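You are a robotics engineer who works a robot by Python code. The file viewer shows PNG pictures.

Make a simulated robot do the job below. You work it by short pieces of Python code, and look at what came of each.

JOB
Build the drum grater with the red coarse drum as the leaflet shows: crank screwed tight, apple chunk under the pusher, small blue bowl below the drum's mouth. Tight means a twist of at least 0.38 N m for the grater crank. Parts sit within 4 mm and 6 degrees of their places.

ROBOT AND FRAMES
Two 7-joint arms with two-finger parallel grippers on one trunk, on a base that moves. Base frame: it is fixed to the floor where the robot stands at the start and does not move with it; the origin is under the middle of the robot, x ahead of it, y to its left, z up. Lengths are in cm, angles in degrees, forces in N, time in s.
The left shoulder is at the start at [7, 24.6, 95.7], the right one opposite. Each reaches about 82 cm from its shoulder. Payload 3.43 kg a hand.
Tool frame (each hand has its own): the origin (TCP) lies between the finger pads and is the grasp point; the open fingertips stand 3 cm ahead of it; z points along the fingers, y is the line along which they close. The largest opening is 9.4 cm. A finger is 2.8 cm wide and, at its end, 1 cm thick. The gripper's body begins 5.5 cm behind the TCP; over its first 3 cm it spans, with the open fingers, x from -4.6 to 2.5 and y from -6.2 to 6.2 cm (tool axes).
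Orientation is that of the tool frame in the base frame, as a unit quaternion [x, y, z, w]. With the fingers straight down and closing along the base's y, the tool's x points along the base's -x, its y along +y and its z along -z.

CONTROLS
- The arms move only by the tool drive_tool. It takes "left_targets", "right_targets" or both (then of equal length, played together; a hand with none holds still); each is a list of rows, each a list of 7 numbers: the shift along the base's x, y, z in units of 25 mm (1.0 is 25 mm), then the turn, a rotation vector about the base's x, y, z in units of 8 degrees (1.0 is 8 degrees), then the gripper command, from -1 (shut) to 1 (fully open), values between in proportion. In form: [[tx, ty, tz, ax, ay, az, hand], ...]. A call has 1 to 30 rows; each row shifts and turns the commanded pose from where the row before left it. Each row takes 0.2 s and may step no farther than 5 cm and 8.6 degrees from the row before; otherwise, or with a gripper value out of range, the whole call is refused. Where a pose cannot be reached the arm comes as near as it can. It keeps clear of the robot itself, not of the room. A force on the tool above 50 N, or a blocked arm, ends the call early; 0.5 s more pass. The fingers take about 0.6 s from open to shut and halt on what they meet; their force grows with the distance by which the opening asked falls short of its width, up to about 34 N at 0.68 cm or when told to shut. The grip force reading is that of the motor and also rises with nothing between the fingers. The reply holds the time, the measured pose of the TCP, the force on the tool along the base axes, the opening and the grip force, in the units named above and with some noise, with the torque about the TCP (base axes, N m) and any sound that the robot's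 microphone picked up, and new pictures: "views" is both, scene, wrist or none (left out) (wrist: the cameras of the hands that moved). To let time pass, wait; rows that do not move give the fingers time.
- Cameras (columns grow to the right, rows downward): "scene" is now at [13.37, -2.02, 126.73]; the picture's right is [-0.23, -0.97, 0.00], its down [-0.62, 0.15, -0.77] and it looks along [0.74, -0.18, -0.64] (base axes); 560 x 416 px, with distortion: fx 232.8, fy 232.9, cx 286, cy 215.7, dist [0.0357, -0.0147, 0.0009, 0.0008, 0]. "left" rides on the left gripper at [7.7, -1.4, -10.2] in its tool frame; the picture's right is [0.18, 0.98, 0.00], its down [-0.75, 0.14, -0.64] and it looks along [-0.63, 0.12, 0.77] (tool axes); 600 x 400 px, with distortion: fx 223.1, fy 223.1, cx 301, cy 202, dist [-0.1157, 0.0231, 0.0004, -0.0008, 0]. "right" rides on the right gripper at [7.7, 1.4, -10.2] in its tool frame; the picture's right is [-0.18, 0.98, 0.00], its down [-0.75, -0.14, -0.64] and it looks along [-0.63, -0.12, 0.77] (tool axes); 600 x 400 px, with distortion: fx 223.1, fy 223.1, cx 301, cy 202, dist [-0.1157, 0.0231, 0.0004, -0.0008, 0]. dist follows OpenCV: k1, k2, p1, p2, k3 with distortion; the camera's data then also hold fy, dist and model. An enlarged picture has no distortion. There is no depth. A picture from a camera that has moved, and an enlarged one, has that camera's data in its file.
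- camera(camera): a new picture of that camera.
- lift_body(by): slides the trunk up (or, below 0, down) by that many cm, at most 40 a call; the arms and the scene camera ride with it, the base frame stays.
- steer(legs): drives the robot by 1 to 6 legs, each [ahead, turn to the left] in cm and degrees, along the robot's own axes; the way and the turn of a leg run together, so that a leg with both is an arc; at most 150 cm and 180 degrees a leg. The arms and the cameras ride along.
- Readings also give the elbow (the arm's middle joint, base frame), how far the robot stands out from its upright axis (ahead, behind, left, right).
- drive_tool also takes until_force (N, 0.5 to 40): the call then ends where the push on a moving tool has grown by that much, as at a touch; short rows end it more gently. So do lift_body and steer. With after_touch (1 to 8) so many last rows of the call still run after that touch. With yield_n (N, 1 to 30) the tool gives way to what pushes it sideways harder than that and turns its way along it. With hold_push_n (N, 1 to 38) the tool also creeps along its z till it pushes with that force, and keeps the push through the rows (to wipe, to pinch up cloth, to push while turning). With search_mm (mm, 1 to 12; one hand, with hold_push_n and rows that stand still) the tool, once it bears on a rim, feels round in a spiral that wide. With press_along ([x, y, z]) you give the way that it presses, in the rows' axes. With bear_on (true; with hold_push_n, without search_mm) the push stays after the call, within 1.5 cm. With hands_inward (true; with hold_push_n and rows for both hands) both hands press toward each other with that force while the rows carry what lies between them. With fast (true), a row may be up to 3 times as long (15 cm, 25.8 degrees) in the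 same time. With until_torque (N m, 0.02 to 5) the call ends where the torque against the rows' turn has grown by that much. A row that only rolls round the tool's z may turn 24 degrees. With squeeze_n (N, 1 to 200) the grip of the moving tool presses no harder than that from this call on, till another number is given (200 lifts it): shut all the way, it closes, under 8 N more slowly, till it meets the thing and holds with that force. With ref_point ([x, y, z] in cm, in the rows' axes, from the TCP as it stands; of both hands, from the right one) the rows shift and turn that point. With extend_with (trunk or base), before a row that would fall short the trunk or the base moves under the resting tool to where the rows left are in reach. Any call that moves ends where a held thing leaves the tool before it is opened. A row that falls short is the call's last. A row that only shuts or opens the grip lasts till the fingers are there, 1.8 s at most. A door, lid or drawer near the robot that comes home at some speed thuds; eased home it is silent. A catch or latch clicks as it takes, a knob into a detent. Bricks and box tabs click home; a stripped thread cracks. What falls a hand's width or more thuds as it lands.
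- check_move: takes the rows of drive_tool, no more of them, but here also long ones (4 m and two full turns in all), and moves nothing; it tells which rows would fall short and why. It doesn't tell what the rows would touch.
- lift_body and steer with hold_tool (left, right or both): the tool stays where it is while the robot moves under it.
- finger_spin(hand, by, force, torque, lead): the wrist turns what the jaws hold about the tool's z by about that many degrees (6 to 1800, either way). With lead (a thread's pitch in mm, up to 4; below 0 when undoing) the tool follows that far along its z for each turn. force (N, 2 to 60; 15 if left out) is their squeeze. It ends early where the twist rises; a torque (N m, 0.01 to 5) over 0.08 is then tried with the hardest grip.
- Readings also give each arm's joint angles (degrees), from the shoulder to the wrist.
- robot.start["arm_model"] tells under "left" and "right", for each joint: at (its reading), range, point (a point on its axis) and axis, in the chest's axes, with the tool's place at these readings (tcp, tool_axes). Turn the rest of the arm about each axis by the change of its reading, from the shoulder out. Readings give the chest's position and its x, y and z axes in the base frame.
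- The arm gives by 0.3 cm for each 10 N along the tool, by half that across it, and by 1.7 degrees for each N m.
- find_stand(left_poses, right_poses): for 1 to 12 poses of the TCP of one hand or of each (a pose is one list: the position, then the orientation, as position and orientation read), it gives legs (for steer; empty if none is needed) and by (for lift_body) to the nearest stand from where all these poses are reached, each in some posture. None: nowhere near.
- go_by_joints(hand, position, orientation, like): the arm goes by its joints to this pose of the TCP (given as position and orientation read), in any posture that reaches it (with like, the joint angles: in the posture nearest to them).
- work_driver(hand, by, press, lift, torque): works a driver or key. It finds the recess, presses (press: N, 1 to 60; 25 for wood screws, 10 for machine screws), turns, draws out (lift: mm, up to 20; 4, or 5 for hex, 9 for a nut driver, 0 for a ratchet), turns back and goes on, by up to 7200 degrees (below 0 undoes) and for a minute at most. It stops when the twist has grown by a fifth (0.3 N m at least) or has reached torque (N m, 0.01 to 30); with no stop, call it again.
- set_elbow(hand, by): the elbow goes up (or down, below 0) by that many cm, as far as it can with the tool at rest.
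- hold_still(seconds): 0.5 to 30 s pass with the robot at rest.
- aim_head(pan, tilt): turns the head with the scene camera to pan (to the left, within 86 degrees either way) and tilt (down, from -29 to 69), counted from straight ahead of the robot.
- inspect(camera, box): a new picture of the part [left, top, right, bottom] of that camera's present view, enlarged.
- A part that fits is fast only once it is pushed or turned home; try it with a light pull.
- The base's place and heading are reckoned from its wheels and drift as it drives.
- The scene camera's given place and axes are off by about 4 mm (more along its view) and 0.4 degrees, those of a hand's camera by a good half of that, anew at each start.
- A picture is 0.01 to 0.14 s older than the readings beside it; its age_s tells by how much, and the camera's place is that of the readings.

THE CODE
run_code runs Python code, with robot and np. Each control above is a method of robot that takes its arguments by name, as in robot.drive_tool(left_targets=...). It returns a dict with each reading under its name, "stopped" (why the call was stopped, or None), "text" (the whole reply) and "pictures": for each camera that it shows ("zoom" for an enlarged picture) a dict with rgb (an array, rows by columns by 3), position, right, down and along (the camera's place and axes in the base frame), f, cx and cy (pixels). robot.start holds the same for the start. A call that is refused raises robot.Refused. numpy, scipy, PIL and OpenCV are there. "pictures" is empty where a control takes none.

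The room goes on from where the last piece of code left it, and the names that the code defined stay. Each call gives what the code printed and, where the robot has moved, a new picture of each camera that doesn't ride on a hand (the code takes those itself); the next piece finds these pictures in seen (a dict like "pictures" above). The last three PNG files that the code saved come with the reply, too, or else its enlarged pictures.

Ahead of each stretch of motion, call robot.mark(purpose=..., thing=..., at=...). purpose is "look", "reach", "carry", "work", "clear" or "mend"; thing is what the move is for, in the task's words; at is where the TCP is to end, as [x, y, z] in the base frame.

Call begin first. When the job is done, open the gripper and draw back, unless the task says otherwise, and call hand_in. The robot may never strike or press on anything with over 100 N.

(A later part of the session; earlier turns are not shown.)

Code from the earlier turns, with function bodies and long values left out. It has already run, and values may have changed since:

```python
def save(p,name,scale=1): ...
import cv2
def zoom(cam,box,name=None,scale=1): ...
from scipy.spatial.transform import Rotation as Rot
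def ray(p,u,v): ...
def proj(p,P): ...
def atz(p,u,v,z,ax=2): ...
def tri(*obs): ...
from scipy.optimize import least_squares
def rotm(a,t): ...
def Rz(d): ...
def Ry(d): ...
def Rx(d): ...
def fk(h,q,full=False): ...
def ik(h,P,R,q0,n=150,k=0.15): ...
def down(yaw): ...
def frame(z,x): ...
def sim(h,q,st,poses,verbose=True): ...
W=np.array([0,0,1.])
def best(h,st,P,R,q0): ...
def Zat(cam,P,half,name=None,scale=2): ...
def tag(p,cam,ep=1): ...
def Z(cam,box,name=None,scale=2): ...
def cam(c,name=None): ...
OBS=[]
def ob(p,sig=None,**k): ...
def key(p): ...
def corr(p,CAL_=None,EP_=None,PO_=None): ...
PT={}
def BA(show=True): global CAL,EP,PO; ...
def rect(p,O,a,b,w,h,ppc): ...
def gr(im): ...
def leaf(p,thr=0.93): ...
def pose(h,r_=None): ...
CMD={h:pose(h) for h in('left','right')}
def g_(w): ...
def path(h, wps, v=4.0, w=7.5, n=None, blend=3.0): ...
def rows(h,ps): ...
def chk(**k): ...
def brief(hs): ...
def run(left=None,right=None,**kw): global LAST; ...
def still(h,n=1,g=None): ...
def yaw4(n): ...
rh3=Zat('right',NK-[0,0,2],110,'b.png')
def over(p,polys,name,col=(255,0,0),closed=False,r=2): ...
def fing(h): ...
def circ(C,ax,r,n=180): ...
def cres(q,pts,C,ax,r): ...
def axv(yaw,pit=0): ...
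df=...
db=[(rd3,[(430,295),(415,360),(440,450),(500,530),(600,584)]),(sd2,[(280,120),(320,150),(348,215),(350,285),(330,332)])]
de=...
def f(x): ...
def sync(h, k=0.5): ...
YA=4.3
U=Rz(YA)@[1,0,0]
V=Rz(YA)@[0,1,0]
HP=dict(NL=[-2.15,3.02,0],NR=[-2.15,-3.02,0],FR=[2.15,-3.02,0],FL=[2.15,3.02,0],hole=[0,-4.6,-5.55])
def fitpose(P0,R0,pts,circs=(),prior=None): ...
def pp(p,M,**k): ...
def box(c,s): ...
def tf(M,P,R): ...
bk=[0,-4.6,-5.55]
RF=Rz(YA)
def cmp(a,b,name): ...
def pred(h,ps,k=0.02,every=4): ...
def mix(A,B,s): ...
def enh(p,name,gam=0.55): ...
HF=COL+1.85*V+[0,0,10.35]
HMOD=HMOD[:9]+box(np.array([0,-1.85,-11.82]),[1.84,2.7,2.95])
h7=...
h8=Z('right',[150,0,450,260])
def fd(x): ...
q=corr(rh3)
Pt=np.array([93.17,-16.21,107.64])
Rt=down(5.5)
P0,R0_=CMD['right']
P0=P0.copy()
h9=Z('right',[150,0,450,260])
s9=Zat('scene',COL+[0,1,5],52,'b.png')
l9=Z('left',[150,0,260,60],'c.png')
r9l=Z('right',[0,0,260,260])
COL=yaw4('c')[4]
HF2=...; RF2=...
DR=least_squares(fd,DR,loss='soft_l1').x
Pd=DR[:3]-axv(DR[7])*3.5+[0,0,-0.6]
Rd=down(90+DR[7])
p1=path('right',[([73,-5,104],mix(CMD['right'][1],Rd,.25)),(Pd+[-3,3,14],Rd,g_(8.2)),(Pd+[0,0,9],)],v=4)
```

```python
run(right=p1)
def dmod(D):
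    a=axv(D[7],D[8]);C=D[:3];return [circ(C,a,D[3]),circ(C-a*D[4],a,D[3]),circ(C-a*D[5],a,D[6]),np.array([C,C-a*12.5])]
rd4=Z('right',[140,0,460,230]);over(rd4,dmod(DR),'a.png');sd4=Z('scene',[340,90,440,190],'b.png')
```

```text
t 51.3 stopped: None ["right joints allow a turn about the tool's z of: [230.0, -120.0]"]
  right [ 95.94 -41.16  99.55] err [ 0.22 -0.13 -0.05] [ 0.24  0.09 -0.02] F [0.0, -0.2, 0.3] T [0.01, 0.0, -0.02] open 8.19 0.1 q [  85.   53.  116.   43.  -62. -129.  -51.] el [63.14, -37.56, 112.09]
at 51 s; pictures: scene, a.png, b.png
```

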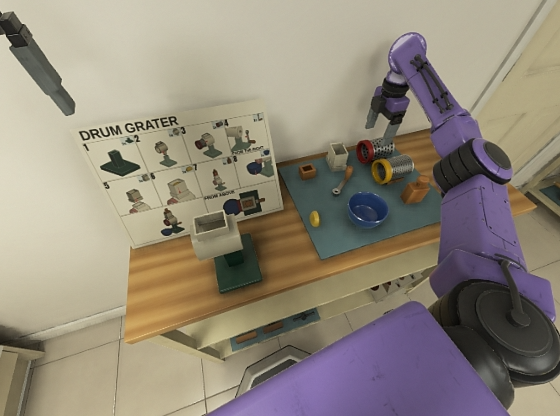

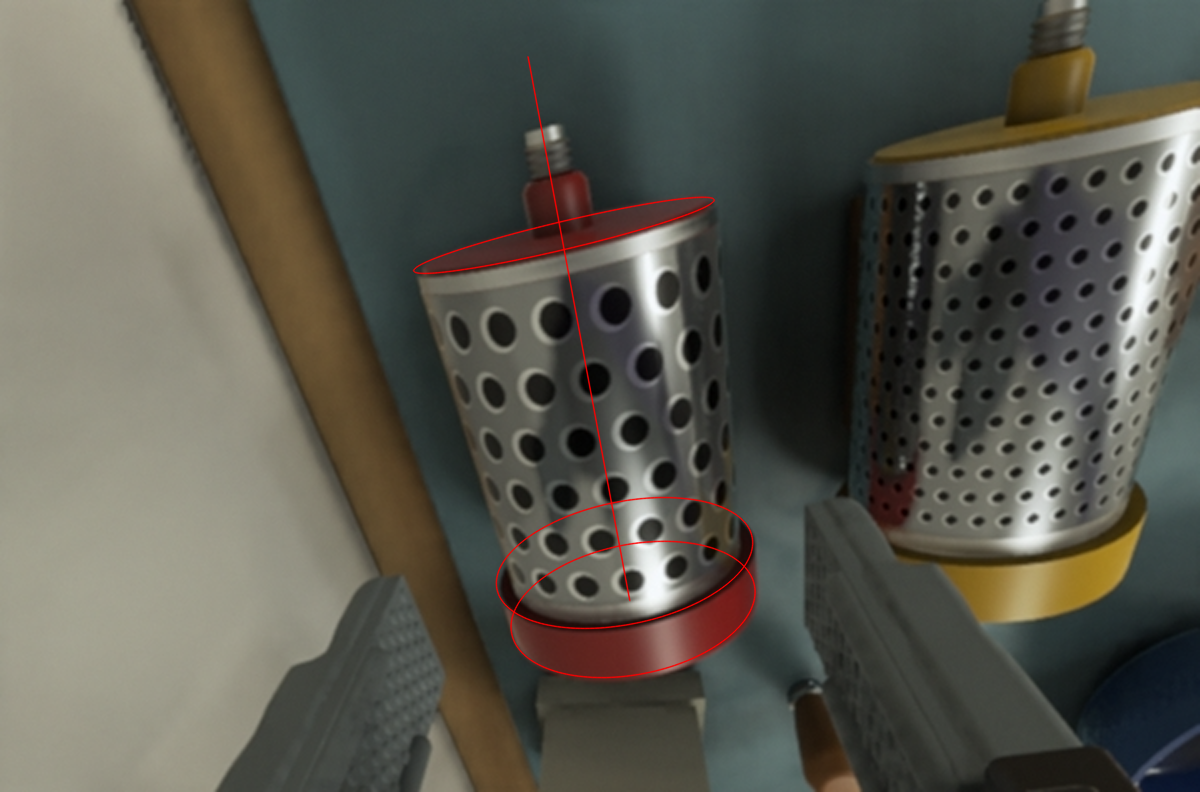

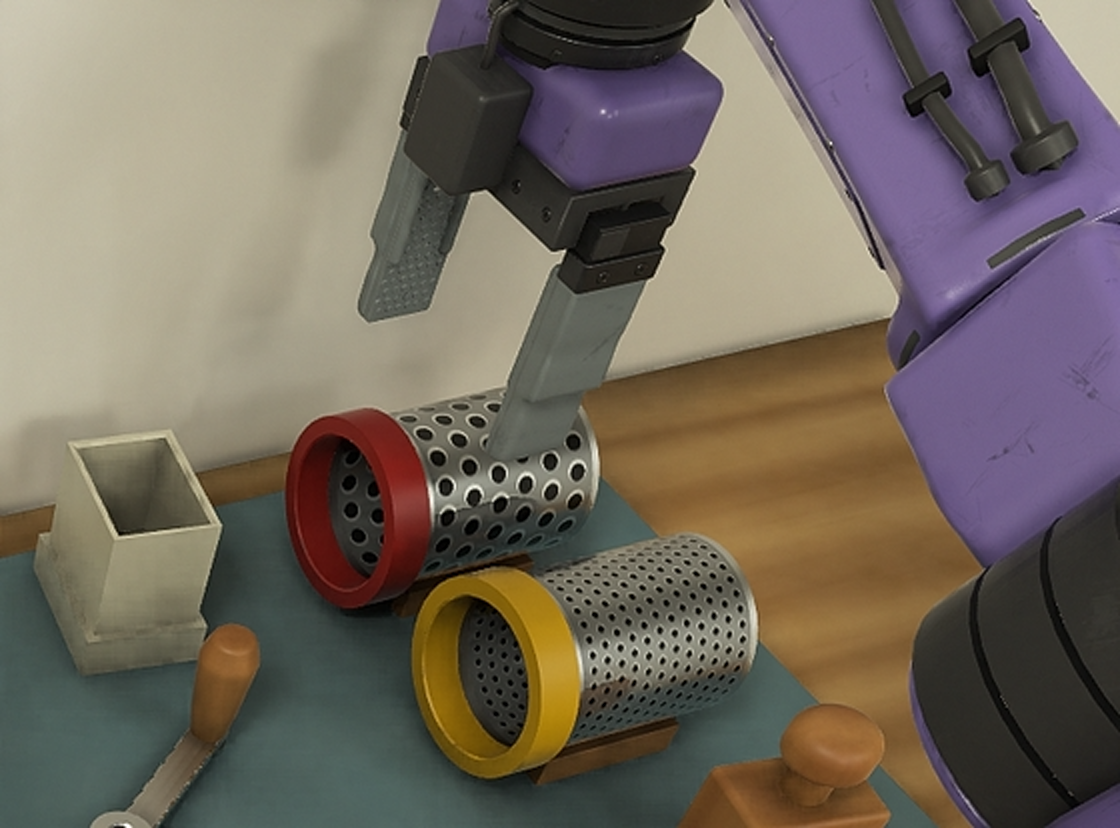

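```python
st=Z('right',[255,35,325,95],'c.png');q=corr(rd4)
for uv in((545,127),(556,177),(563,235),(524,205),(592,192),(526,152),(569,145)):
    print(Rz(-DR[7])@(atz(q,*uv,DR[2])-DR[:3]))
sync('right',0.7)
r=run(right=path('right',[(Pd,)],v=1.6))
rd5=Z('right',[100,0,500,270])
if not r['stopped'] and np.linalg.norm(r['right_contact_force'])<3:
    run(right=still('right',1,-1))
    rd6=Z('right',[100,0,500,270]);cmp(rd5,rd6,'a.png');sd6=Z('scene',[340,110,440,190],'b.png')
```

```text
[ -0.08 -11.41   0.  ]
[ -0.12 -10.58   0.  ]
[-0.04 -9.56  0.  ]
[  0.67 -10.24   0.  ]
[ -0.83 -10.19   0.  ]
[  0.4 -11.1   0. ]
[ -0.51 -11.04   0.  ]
t 53.5 stopped: None ["right joints allow a turn about the tool's z of: [230.0, -110.0]"]
  right [ 95.74 -40.95  90.73] err [0.02 0.08 0.13] [-0.15 -0.39  0.24] F [0.4, -0.2, -0.5] T [0.01, 0.02, -0.01] open 8.19 0.1 q [  75.   55.  115.   46.  -68. -113.  -58.] el [62.22, -38.28, 108.86]
t 54.4 stopped: None ["right joints allow a turn about the tool's z of: [230.0, -110.0]"]
  right [ 95.75 -40.96  90.75] err [0.03 0.07 0.15] [-0.08 -0.3  -0.01] F [-0.7, -0.1, 0.3] T [0.02, 0.03, -0.01] open 7.12 34.0 q [  75.   55.  115.   46.  -68. -113.  -58.] el [62.23, -37.95, 108.94]
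at 54 s; pictures: scene, c.png, a.png, b.png
```

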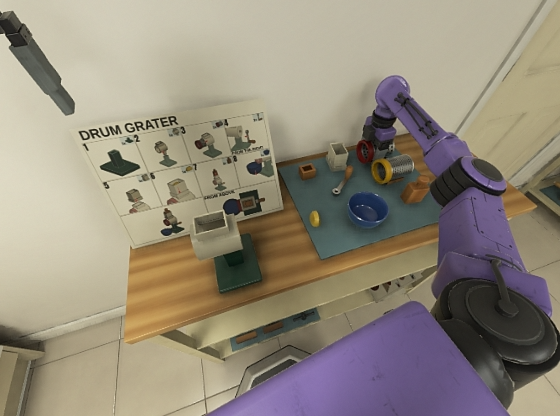

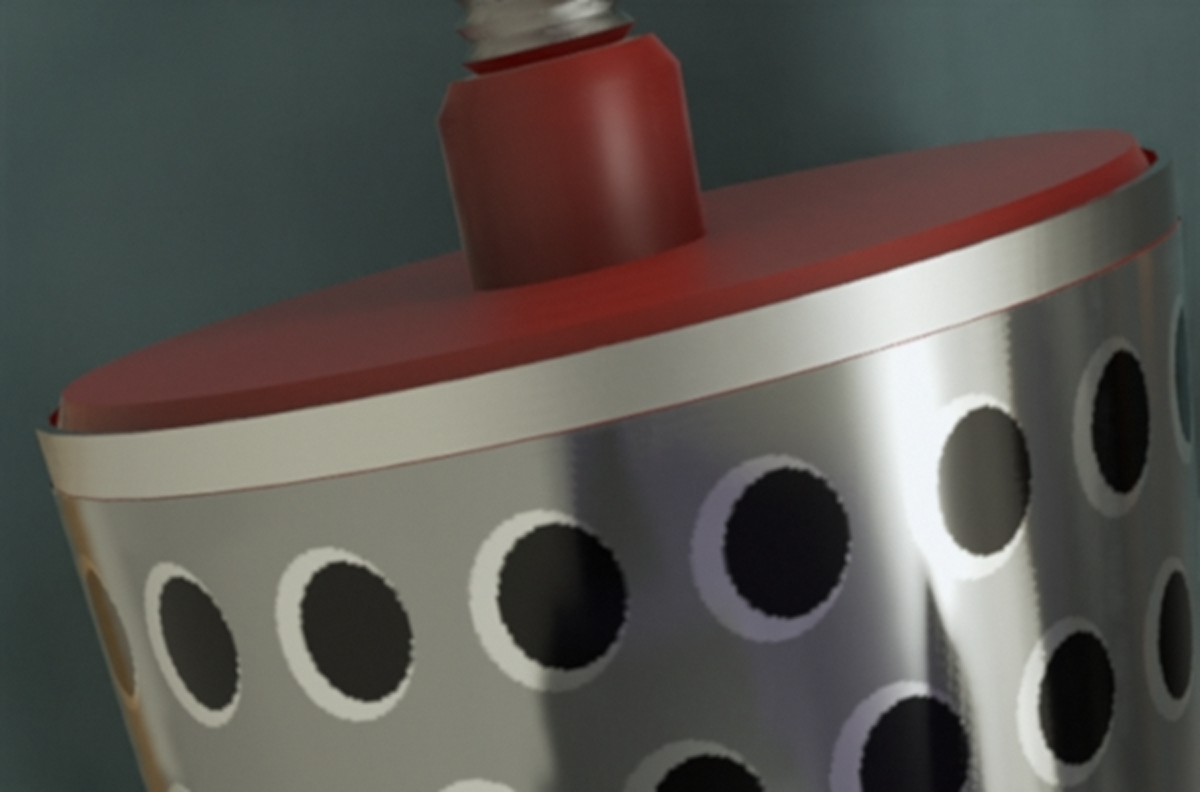

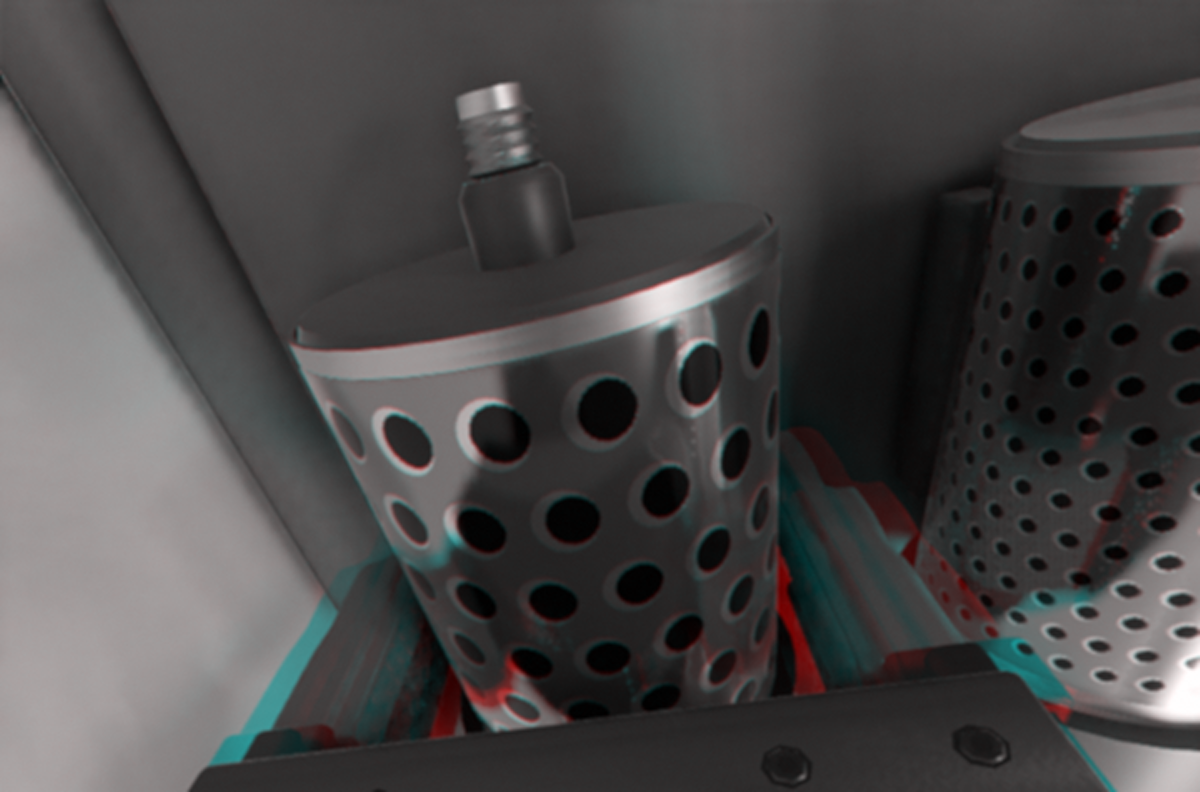

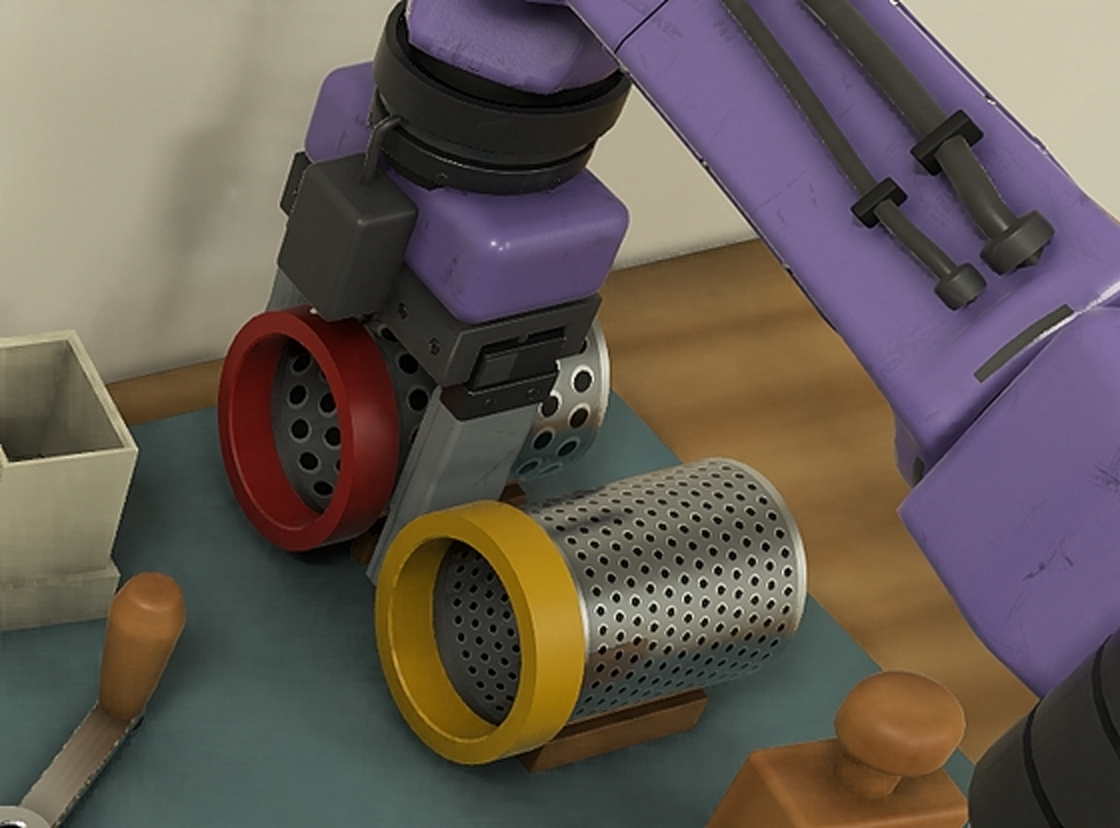

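```python
MO=HF2+RF2@[0,4.2,-5.55];AXV=RF2[:,1]
robot.mark(purpose='carry',thing='red coarse drum',at=[float(x) for x in MO+V*2-[0,0,.45]])
run(right=path('right',[(Pd+[0,0,4],)],v=1.3))
rd7=Z('right',[100,0,500,270]);cmp(rd6,rd7,'a.png')
```

```text
t 56.2 stopped: None ["right joints allow a turn about the tool's z of: [230.0, -120.0]"]
  right [ 95.54 -40.91  94.61] err [-0.18  0.12  0.01] [ 0.   -0.22 -0.01] F [-0.2, -0.2, -1.6] T [0.02, 0.0, 0.0] open 7.12 32.9 q [  80.   56.  114.   47.  -64. -120.  -54.] el [62.22, -38.42, 110.26]
at 56 s; pictures: scene, a.png
```

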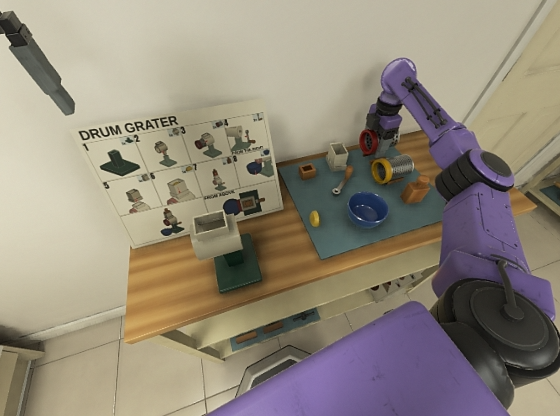

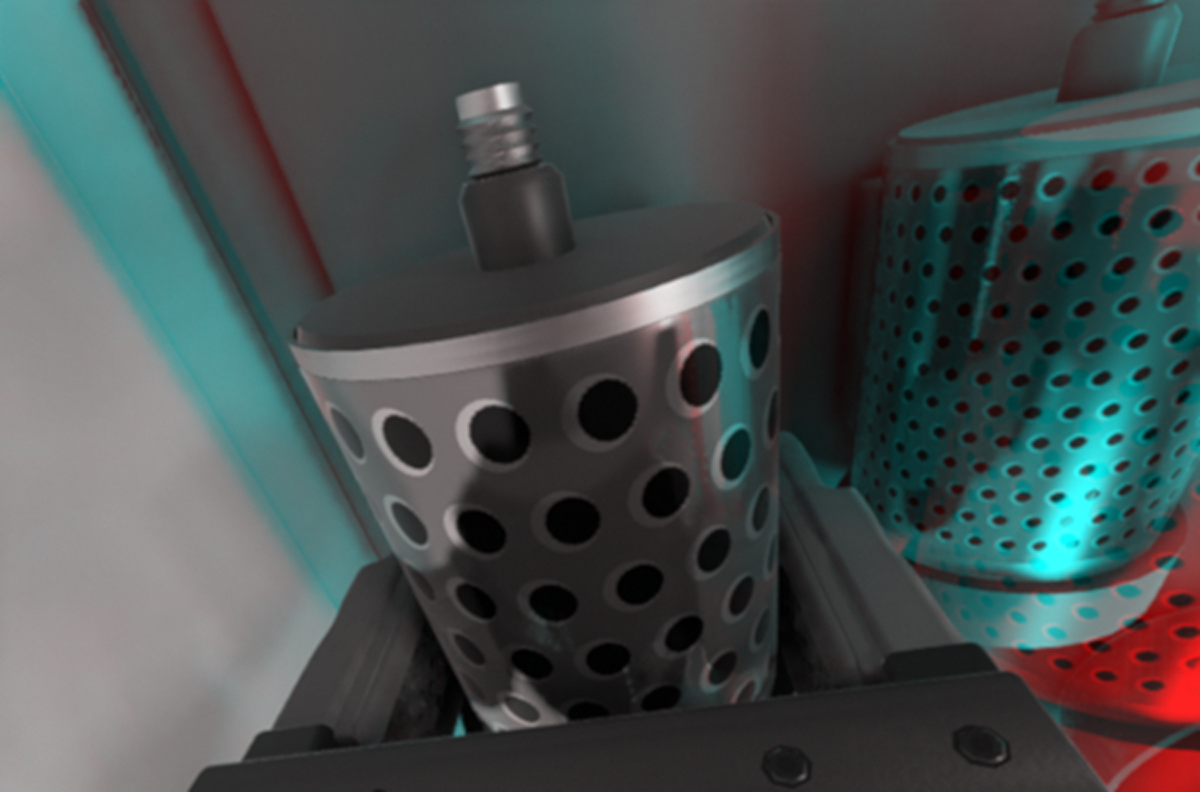

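```python
sync('right',0.5)
Rdi=down(90+YA);Pin=MO+V*9.0-[0,0,.45]
pr_=path('right',[(Pd+[0,0,10],),([84,-22,107],),([73,4,111.5],Rdi),(Pin+[1,-1,11.3],),(Pin+[0,0.3,7],),(Pin,)],v=3.6,blend=3)
RL=frame(-V,W);PLs=MO+V*24
pl_=path('left',[(PLs+[3,2,16],mix(CMD['left'][1],RL,.55)),(PLs,RL)],v=3.5)
print(len(pr_),len(pl_));chk(right=pr_);chk(left=pl_+[(MO+V*3.3,RL,1)]);pred('right',pr_);pred('left',pl_+[(MO+V*3.3,RL,1)])
for i in range(0,len(pr_),2): print(pr_[i][0],pl_[min(i,len(pl_)-1)][0])
```

```text
27 18
right hand would fall short: row 22, 23 (row 22: the arm would meet the other arm; short by 2.8 cm and 0.0 degrees; another posture of the arm reaches the last pose; with extend_with the robot looks for a place from which the rows are in reach)
every row is in reach
3 [  91.   61.  103.   61.  -50. -129.  -38.] 0.0 elbow [ 60.71 -40.4  113.61]
7 [ 104.   66.   92.   91.  -36. -132.  -11.] 0.0 elbow [ 58.39 -42.3  115.99]
11 [ 114.   57.   85.  103.  -28. -128.    9.] 0.0 elbow [ 60.61 -39.22 119.73]
15 [ 121.   38.   83.  103.  -24. -119.   21.] 0.0 elbow [ 63.73 -31.45 124.75]
19 [ 123.   14.   82.   89.  -22. -112.   27.] 0.0 elbow [ 64.67 -19.63 127.74]
23 [ 119.   -6.   81.   75.  -26. -105.   27.] 0.0 elbow [ 63.44  -9.63 125.98]
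26 [113.  -5.  77.  79. -35. -96.  26.] 0.0 elbow [ 64.82  -9.5  123.07]
3 [ 160.   14.   18.   71.   43. -127.   71.] 0.0 elbow [ 41.54  36.41 138.15]
7 [ 154.   28.   13.   75.   53. -131.   83.] 0.0 elbow [ 41.56  43.83 134.41]
11 [ 148.   41.    8.   83.   58. -123.   87.] 0.0 elbow [ 40.48  49.44 129.7 ]
15 [ 139.   52.    4.   93.   63. -110.   82.] 0.0 elbow [ 39.63  53.26 124.11]
18 [128.  40.  21. 115.  70. -73.  54.] 0.0 elbow [ 46.28  49.53 124.36]
[ 95.65 -40.98  95.79] [ 73.16  27.91 128.13]
[ 94.96 -39.81 100.63] [ 72.3   30.43 125.77]
[ 91.58 -34.3  102.86] [ 71.26  33.45 122.94]
[ 87.99 -28.48 104.82] [ 70.23  36.47 120.12]
[ 84.46 -22.62 106.72] [ 69.2   39.48 117.28]
[ 81.58 -16.27 107.99] [ 68.29  40.37 113.49]
[ 78.84  -9.8  109.11] [ 67.45  39.81 109.05]
[ 76.1   -3.34 110.23] [ 66.62  39.26 104.6 ]
[ 73.42   3.15 111.27] [ 65.93  38.79 100.9 ]
[ 71.39   9.94 111.34] [ 65.79  38.7  100.16]
[ 69.53  16.79 111.16] [ 65.79  38.7  100.16]
[ 67.73  22.71 109.73] [ 65.79  38.7  100.16]
[ 66.91  23.9  103.26] [ 65.79  38.7  100.16]
[66.91 23.74 99.71] [ 65.79  38.7  100.16]
at 56 s; pictures: scene
```

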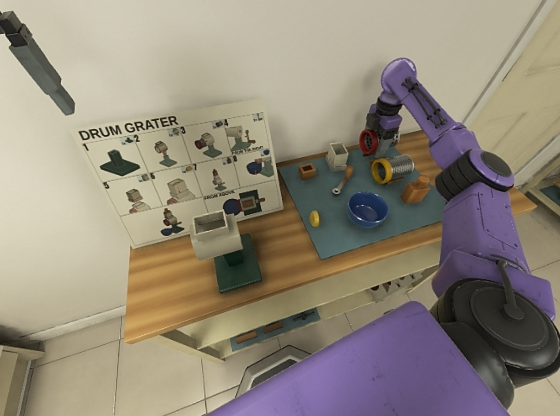

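```python
pl_=pl_+[pl_[-1]]*(len(pr_)-len(pl_))
t=robot.check_move(left_targets=rows('left',pl_),right_targets=rows('right',pr_))['text'];print(t)
if 'every row' in t:
    run(left=pl_,right=pr_)
    rd8=Z('right',[100,0,500,270]);cmp(rd7,rd8,'a.png');s10=Zat('scene',MO+V*4,70,'b.png');l10=Zat('left',MO+V*6,75,'c.png')
```

```text
every row is in reach
t 62.0 stopped: None ["left joints allow a turn about the tool's z of: [260.0, -90.0]", "right joints allow a turn about the tool's z of: [160.0, -240.0]"]
  left [ 65.74  38.53 100.2 ] err [-0.05 -0.17  0.04] [ 0.19 -0.39 -0.35] F [0.3, -0.3, 0.7] T [0.02, 0.02, 0.0] open 9.41 0.0 q [ 136.   47.   -2.   95.   75. -113.   77.] el [42.0, 51.92, 124.42]
  right [66.78 23.91 99.88] err [-0.13  0.17  0.17] [-0.08 -0.08 -0.  ] F [0.3, -0.4, -1.2] T [0.01, 0.01, -0.02] open 7.12 33.8 q [  97.   -4.   93.   79.  -45. -115.   39.] el [66.55, -9.55, 116.37]
at 62 s; pictures: scene, a.png, b.png, c.png
```

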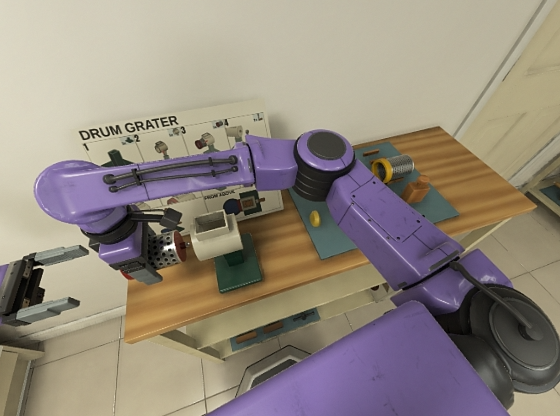

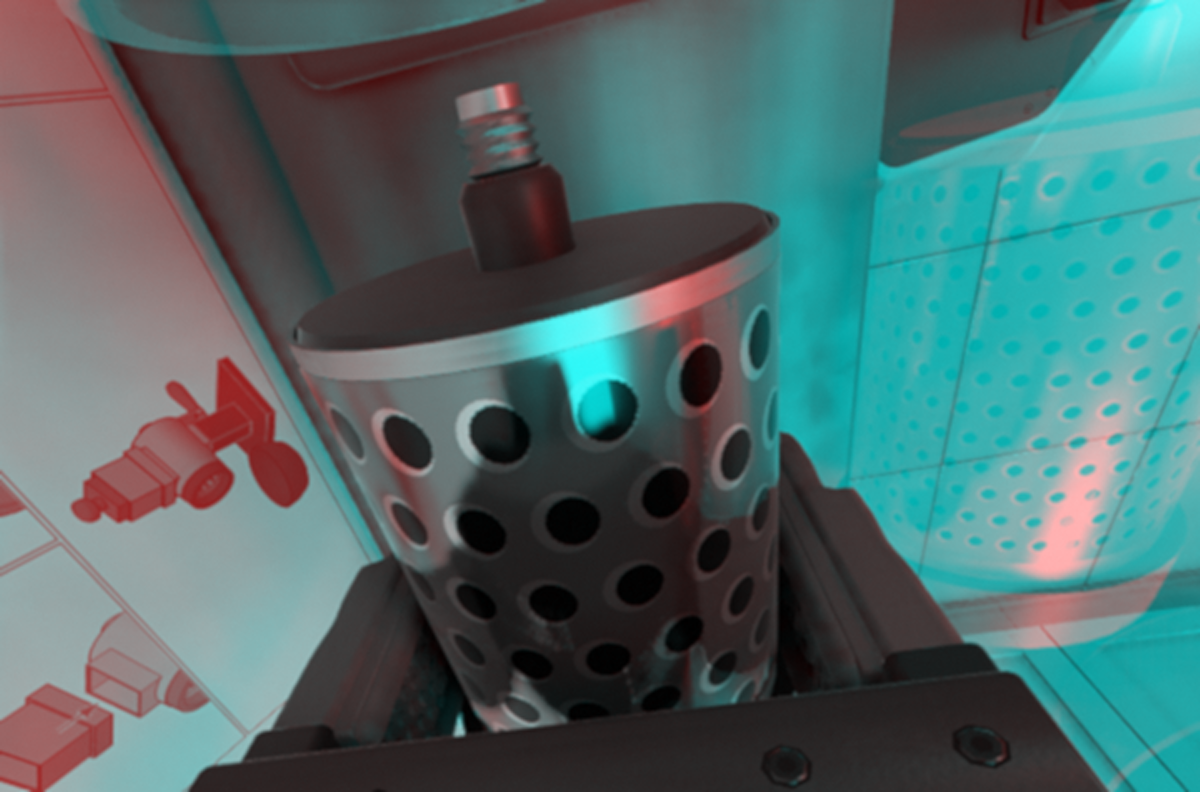

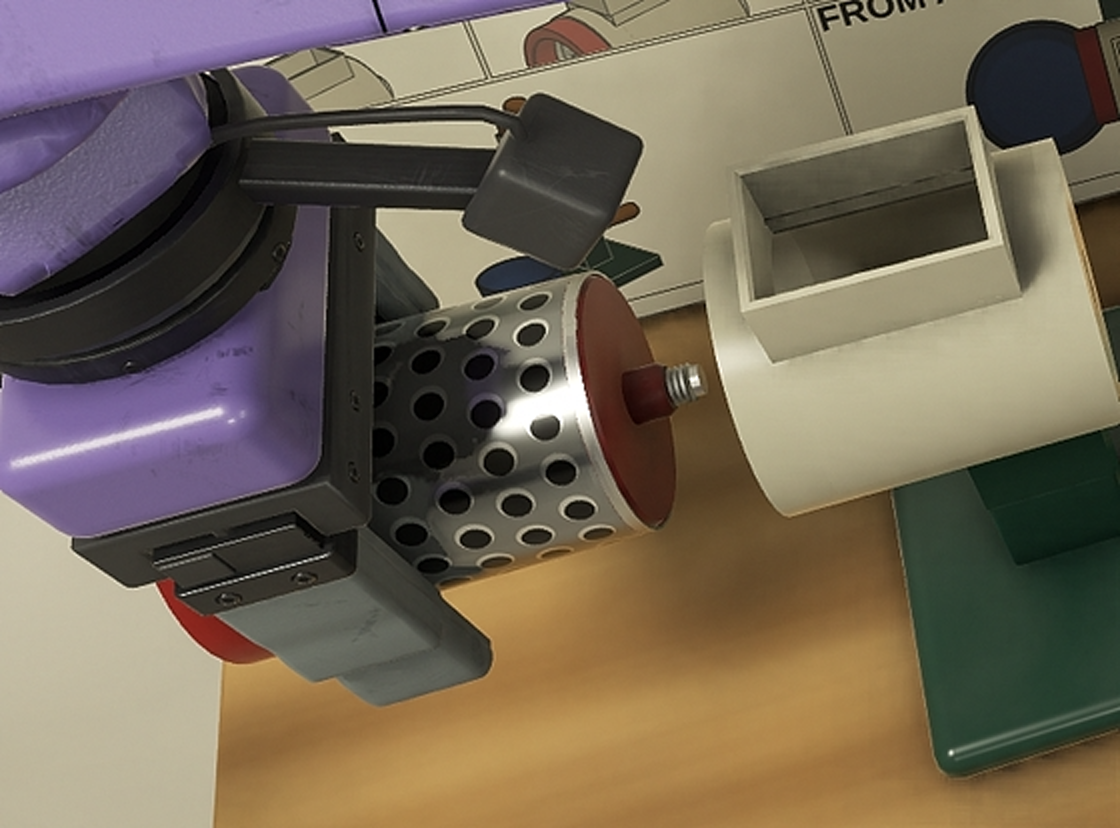

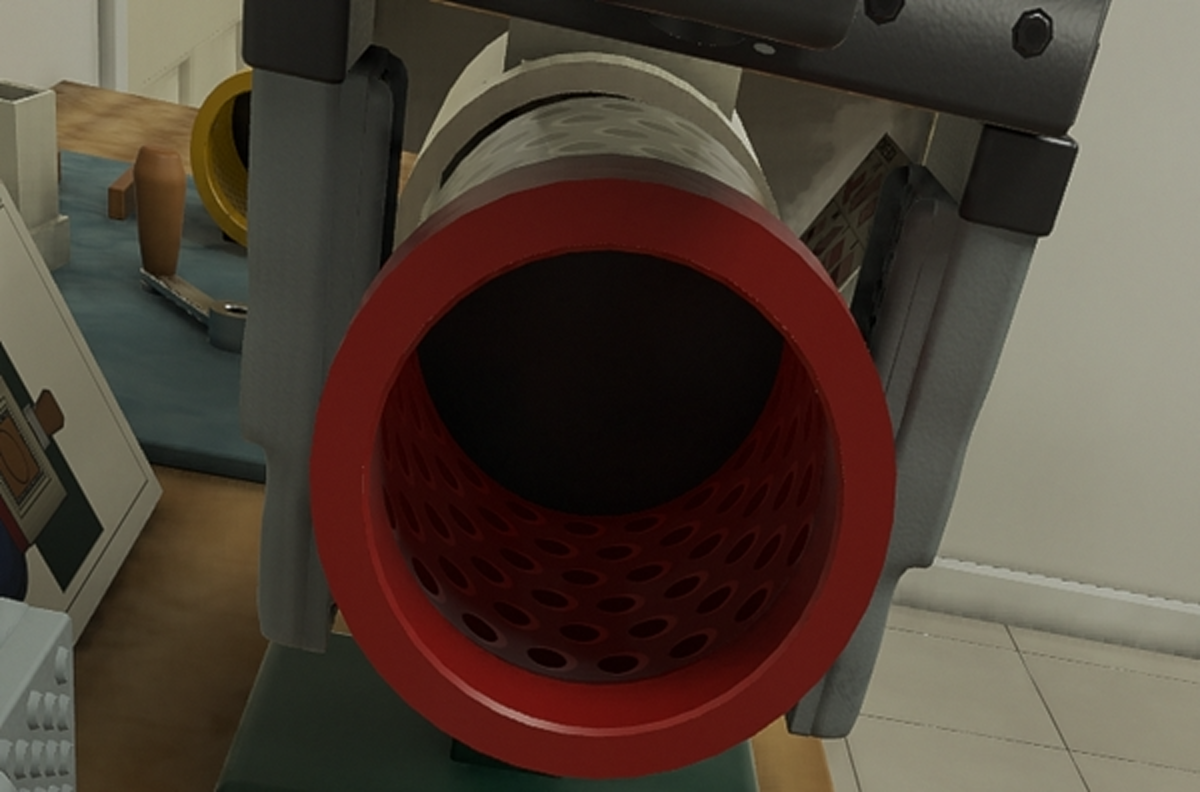

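```python
l10l=Z('left',[0,0,300,260]);print(leaf(l10l,.9),leaf(rd8,.9))
ob(l10,lBR=(162,491),kNL=(54,90));ob(s10,gNL=(745,311),gNR=(1002,244),gFR=(973,106),gFL=(730,168))
BA(False)
def snap(p,pts,C,ax,r,rad=4):
    # move clicked points to the strongest edge along the circle's normal
    from scipy.ndimage import map_coordinates as mc
    im=cv2.GaussianBlur(p['rgb'].astype(np.float32),(0,0),1.2);uv=proj(corr(p),circ(C,ax,r));o=[]
    for t in np.array(pts,float):
        i=np.argmin(((uv[:-1]-t)**2).sum(1));d=uv[i+1]-uv[i];d/=np.linalg.norm(d);n=np.array([-d[1],d[0]]);s=np.arange(-rad,rad+.01,.25)
        v=np.mean([[mc(im[...,c],[(t[1]+s*n[1]+k*d[1]),(t[0]+s*n[0]+k*d[0])],order=3) for c in range(3)] for k in(-3,0,3)],0)
        o.append(t+n*s[np.argmax(np.linalg.norm(np.gradient(v,axis=1),axis=0))])
    return o
Y_=[0,1,0];Dg=pose('right')[0]+V*3.42+[0,0,.45]
cd=[(l10,[0,0,0],Y_,3.82,[(600,180),(450,226),(350,335),(310,485),(350,632),(460,742),(605,779),(745,738),(855,628),(895,480),(852,330),(750,222)]),
 (s10,[0,-9.55,0],Y_,3.37,[(580,285),(574,340),(586,420),(615,490),(652,528)]),(s10,[0,0,0],Y_,3.82,[(165,597),(195,638),(232,662)]),
 (rd8,[0,-9.55,0],Y_,3.37,[(293,341),(340,350),(440,342),(560,315),(680,276),(760,238),(778,219)]),
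 (l10,[0,-9.55,0],Y_,3.37,[(450,180),(520,118),(595,97),(670,112),(740,170)])]
Dn,DRn=fitpose(Dg,RF,[(s10,[0,-11.42,0],np.array([699,380.]))],cd,prior=[1,1,1,1,1,1])
mo_=[0,4.2,-5.55]
Hn,HRn=fitpose(HF2,RF2,pp(s10,HP,NL=(745,311),NR=(1002,244),FR=(973,106),FL=(730,168)),[(l10,mo_,Y_,3.93,[(410,185),(460,112),(525,66),(592,52),(665,68),(730,120),(772,195)]),(l10,mo_,Y_,3.46,[(445,172),(510,112),(592,89),(640,98)]),(s10,mo_,Y_,3.93,[(704,260),(718,365),(755,468),(786,515)]),(rd8,mo_,Y_,3.93,[(75,22),(130,47),(230,55),(350,48),(500,27),(620,4)])],prior=[1,1,1,.3,.3,.3])
print('mouth now',Hn+HRn@mo_,MO)
M_=Hn+HRn@mo_
print('drum far end rel',RF.T@(Dn+DRn@[0,-9.6,0]-M_),'front',RF.T@(Dn-M_),'rot',Rot.from_matrix(RF.T@DRn).as_rotvec(degrees=True),'hous rot',Rot.from_matrix(RF.T@HRn).as_rotvec(degrees=True))
print('kinematic front',RF.T@(Dg-MO))
DM=[circ([0,0,0],Y_,3.82),circ([0,-1.62,0],Y_,3.82),circ([0,-9.55,0],Y_,3.37),circ([0,-11.42,0],Y_,.4)]
for p,n in((rd8,'a.png'),(s10,'b.png'),(l10,'c.png')): over(p,tf(DM,Dn,DRn)+tf(HMOD[:4],Hn,HRn),n,col=(0,255,0))
```

```text
15 3
rms 1.081505809169857 {'scene': array([-0.57, -0.27, -0.7 , -0.25,  0.04, -0.11]), 'left': array([-0.01,  0.3 ,  0.15, -0.29,  0.15, -0.04]), 'right': array([-0.15, -0.04,  0.54,  0.26, -0.03,  0.02])} [ 0.01 -0.12  0.09] sd [0.08 0.09 0.07 0.08 0.07 0.06 0.05 0.06 0.06 0.06 0.06 0.06 0.04 0.04 0.03 0.05 0.05 0.05]
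outlier right kNL 4.1
outlier scene cNR 4.0
outlier left kNL 23.8
fit rms 1.87 max 4.7
fit rms 4.53 max 21.3
mouth now [ 67.57  14.82 100.11] [ 67.59  14.77 100.16]
drum far end rel [-0.08  2.91  0.26] front [-0.16 12.51  0.28] rot [0.08 0.   0.51] hous rot [ 0.74  0.92 -1.12]
kinematic front [-0.12 12.6   0.17]
at 62 s; pictures: a.png, b.png, c.png
```

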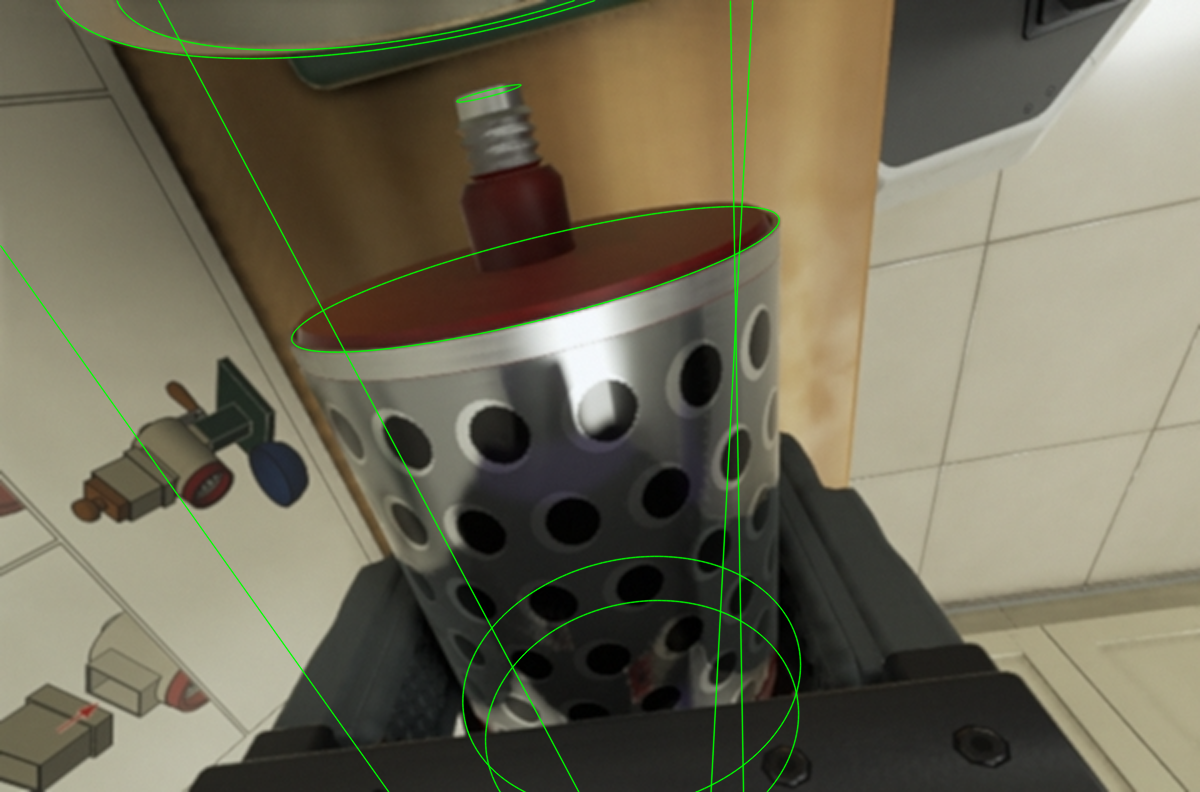

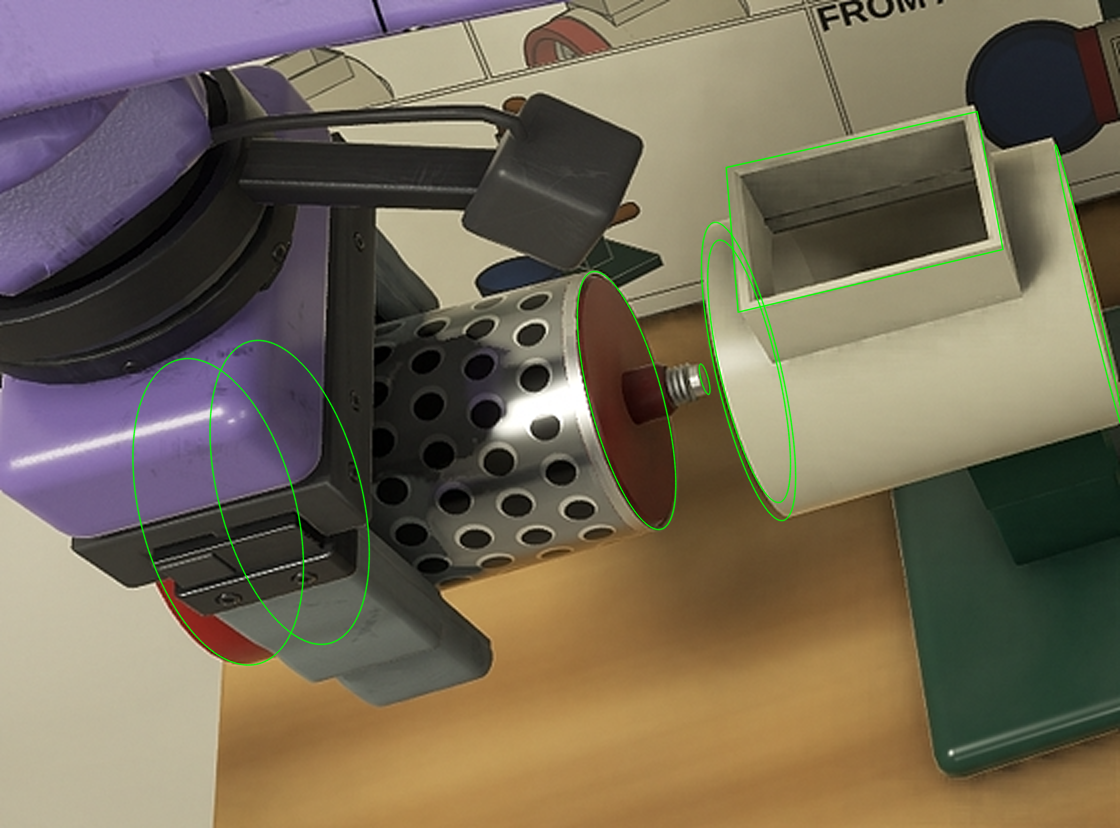

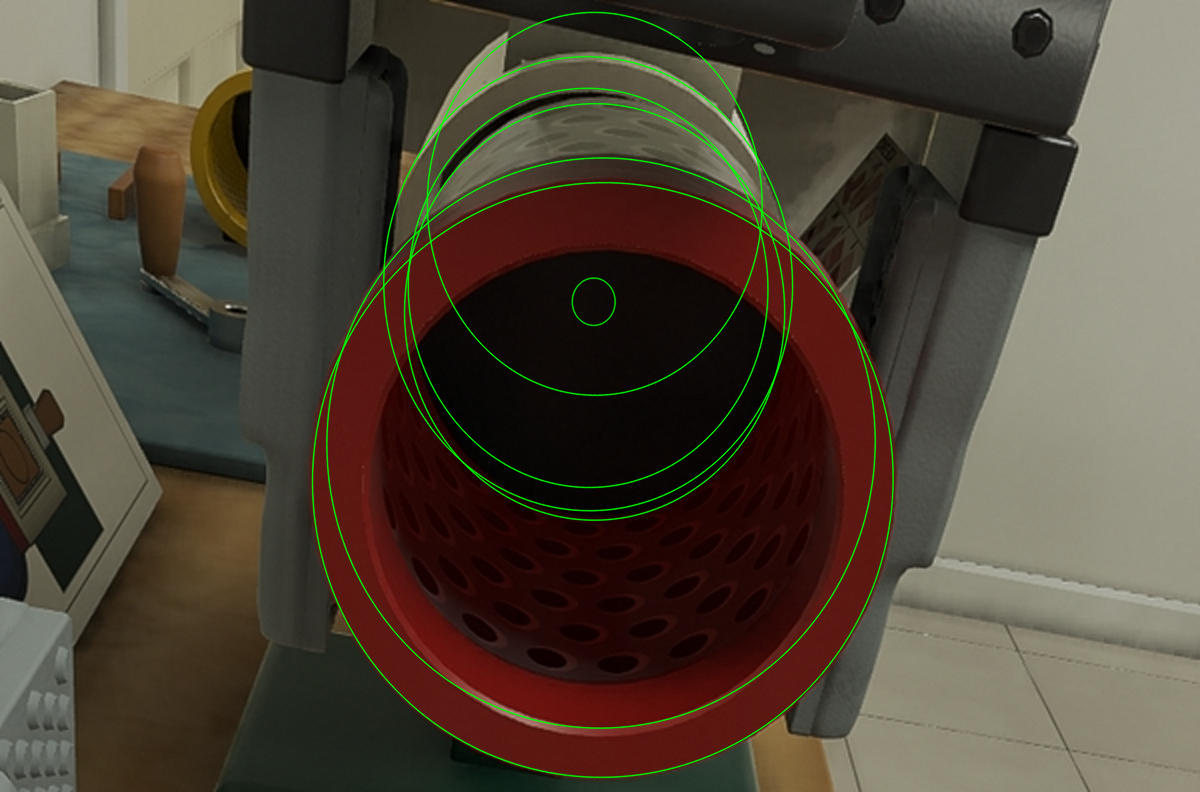

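```python
OBS[:]=[o for o in OBS if not(o[0] is l10 and o[1]=='kNL')];ob(l10,kNR=(54,90));BA(False)
P0=CMD['right'][0]
run(right=path('right',[(P0+U*0.15-V*2.5+[0,0,-0.25],Rz(-0.3)@CMD['right'][1])],v=0.8))
rd9=Z('right',[100,0,500,270],'a.png');s11=Zat('scene',MO+V*1,42,'b.png');l11=Zat('left',MO+V*3,60,'c.png')
```

```text
rms 0.5598688936021917 {'scene': array([-0.66, -0.27, -0.74, -0.27,  0.1 , -0.08]), 'left': array([ 0.02,  0.32,  0.17, -0.3 ,  0.13, -0.01]), 'right': array([-0.14, -0.04,  0.55,  0.25, -0.05,  0.04])} [-0.03 -0.1   0.09] sd [0.07 0.09 0.07 0.08 0.07 0.06 0.05 0.05 0.06 0.06 0.05 0.06 0.04 0.04 0.03 0.05 0.05 0.05]
outlier scene cNR 3.8
t 63.5 stopped: None ["right joints allow a turn about the tool's z of: [170.0, -240.0]"]
  right [67.23 21.5  99.53] err [-0.02  0.24  0.07] [-0.08 -0.08  0.3 ] F [-0.9, 0.1, -0.9] T [0.07, -0.02, -0.02] open 7.12 34.3 q [  98.    1.   92.   85.  -45. -114.   39.] el [67.25, -12.15, 116.22]
at 64 s; pictures: scene, a.png, b.png, c.png
```

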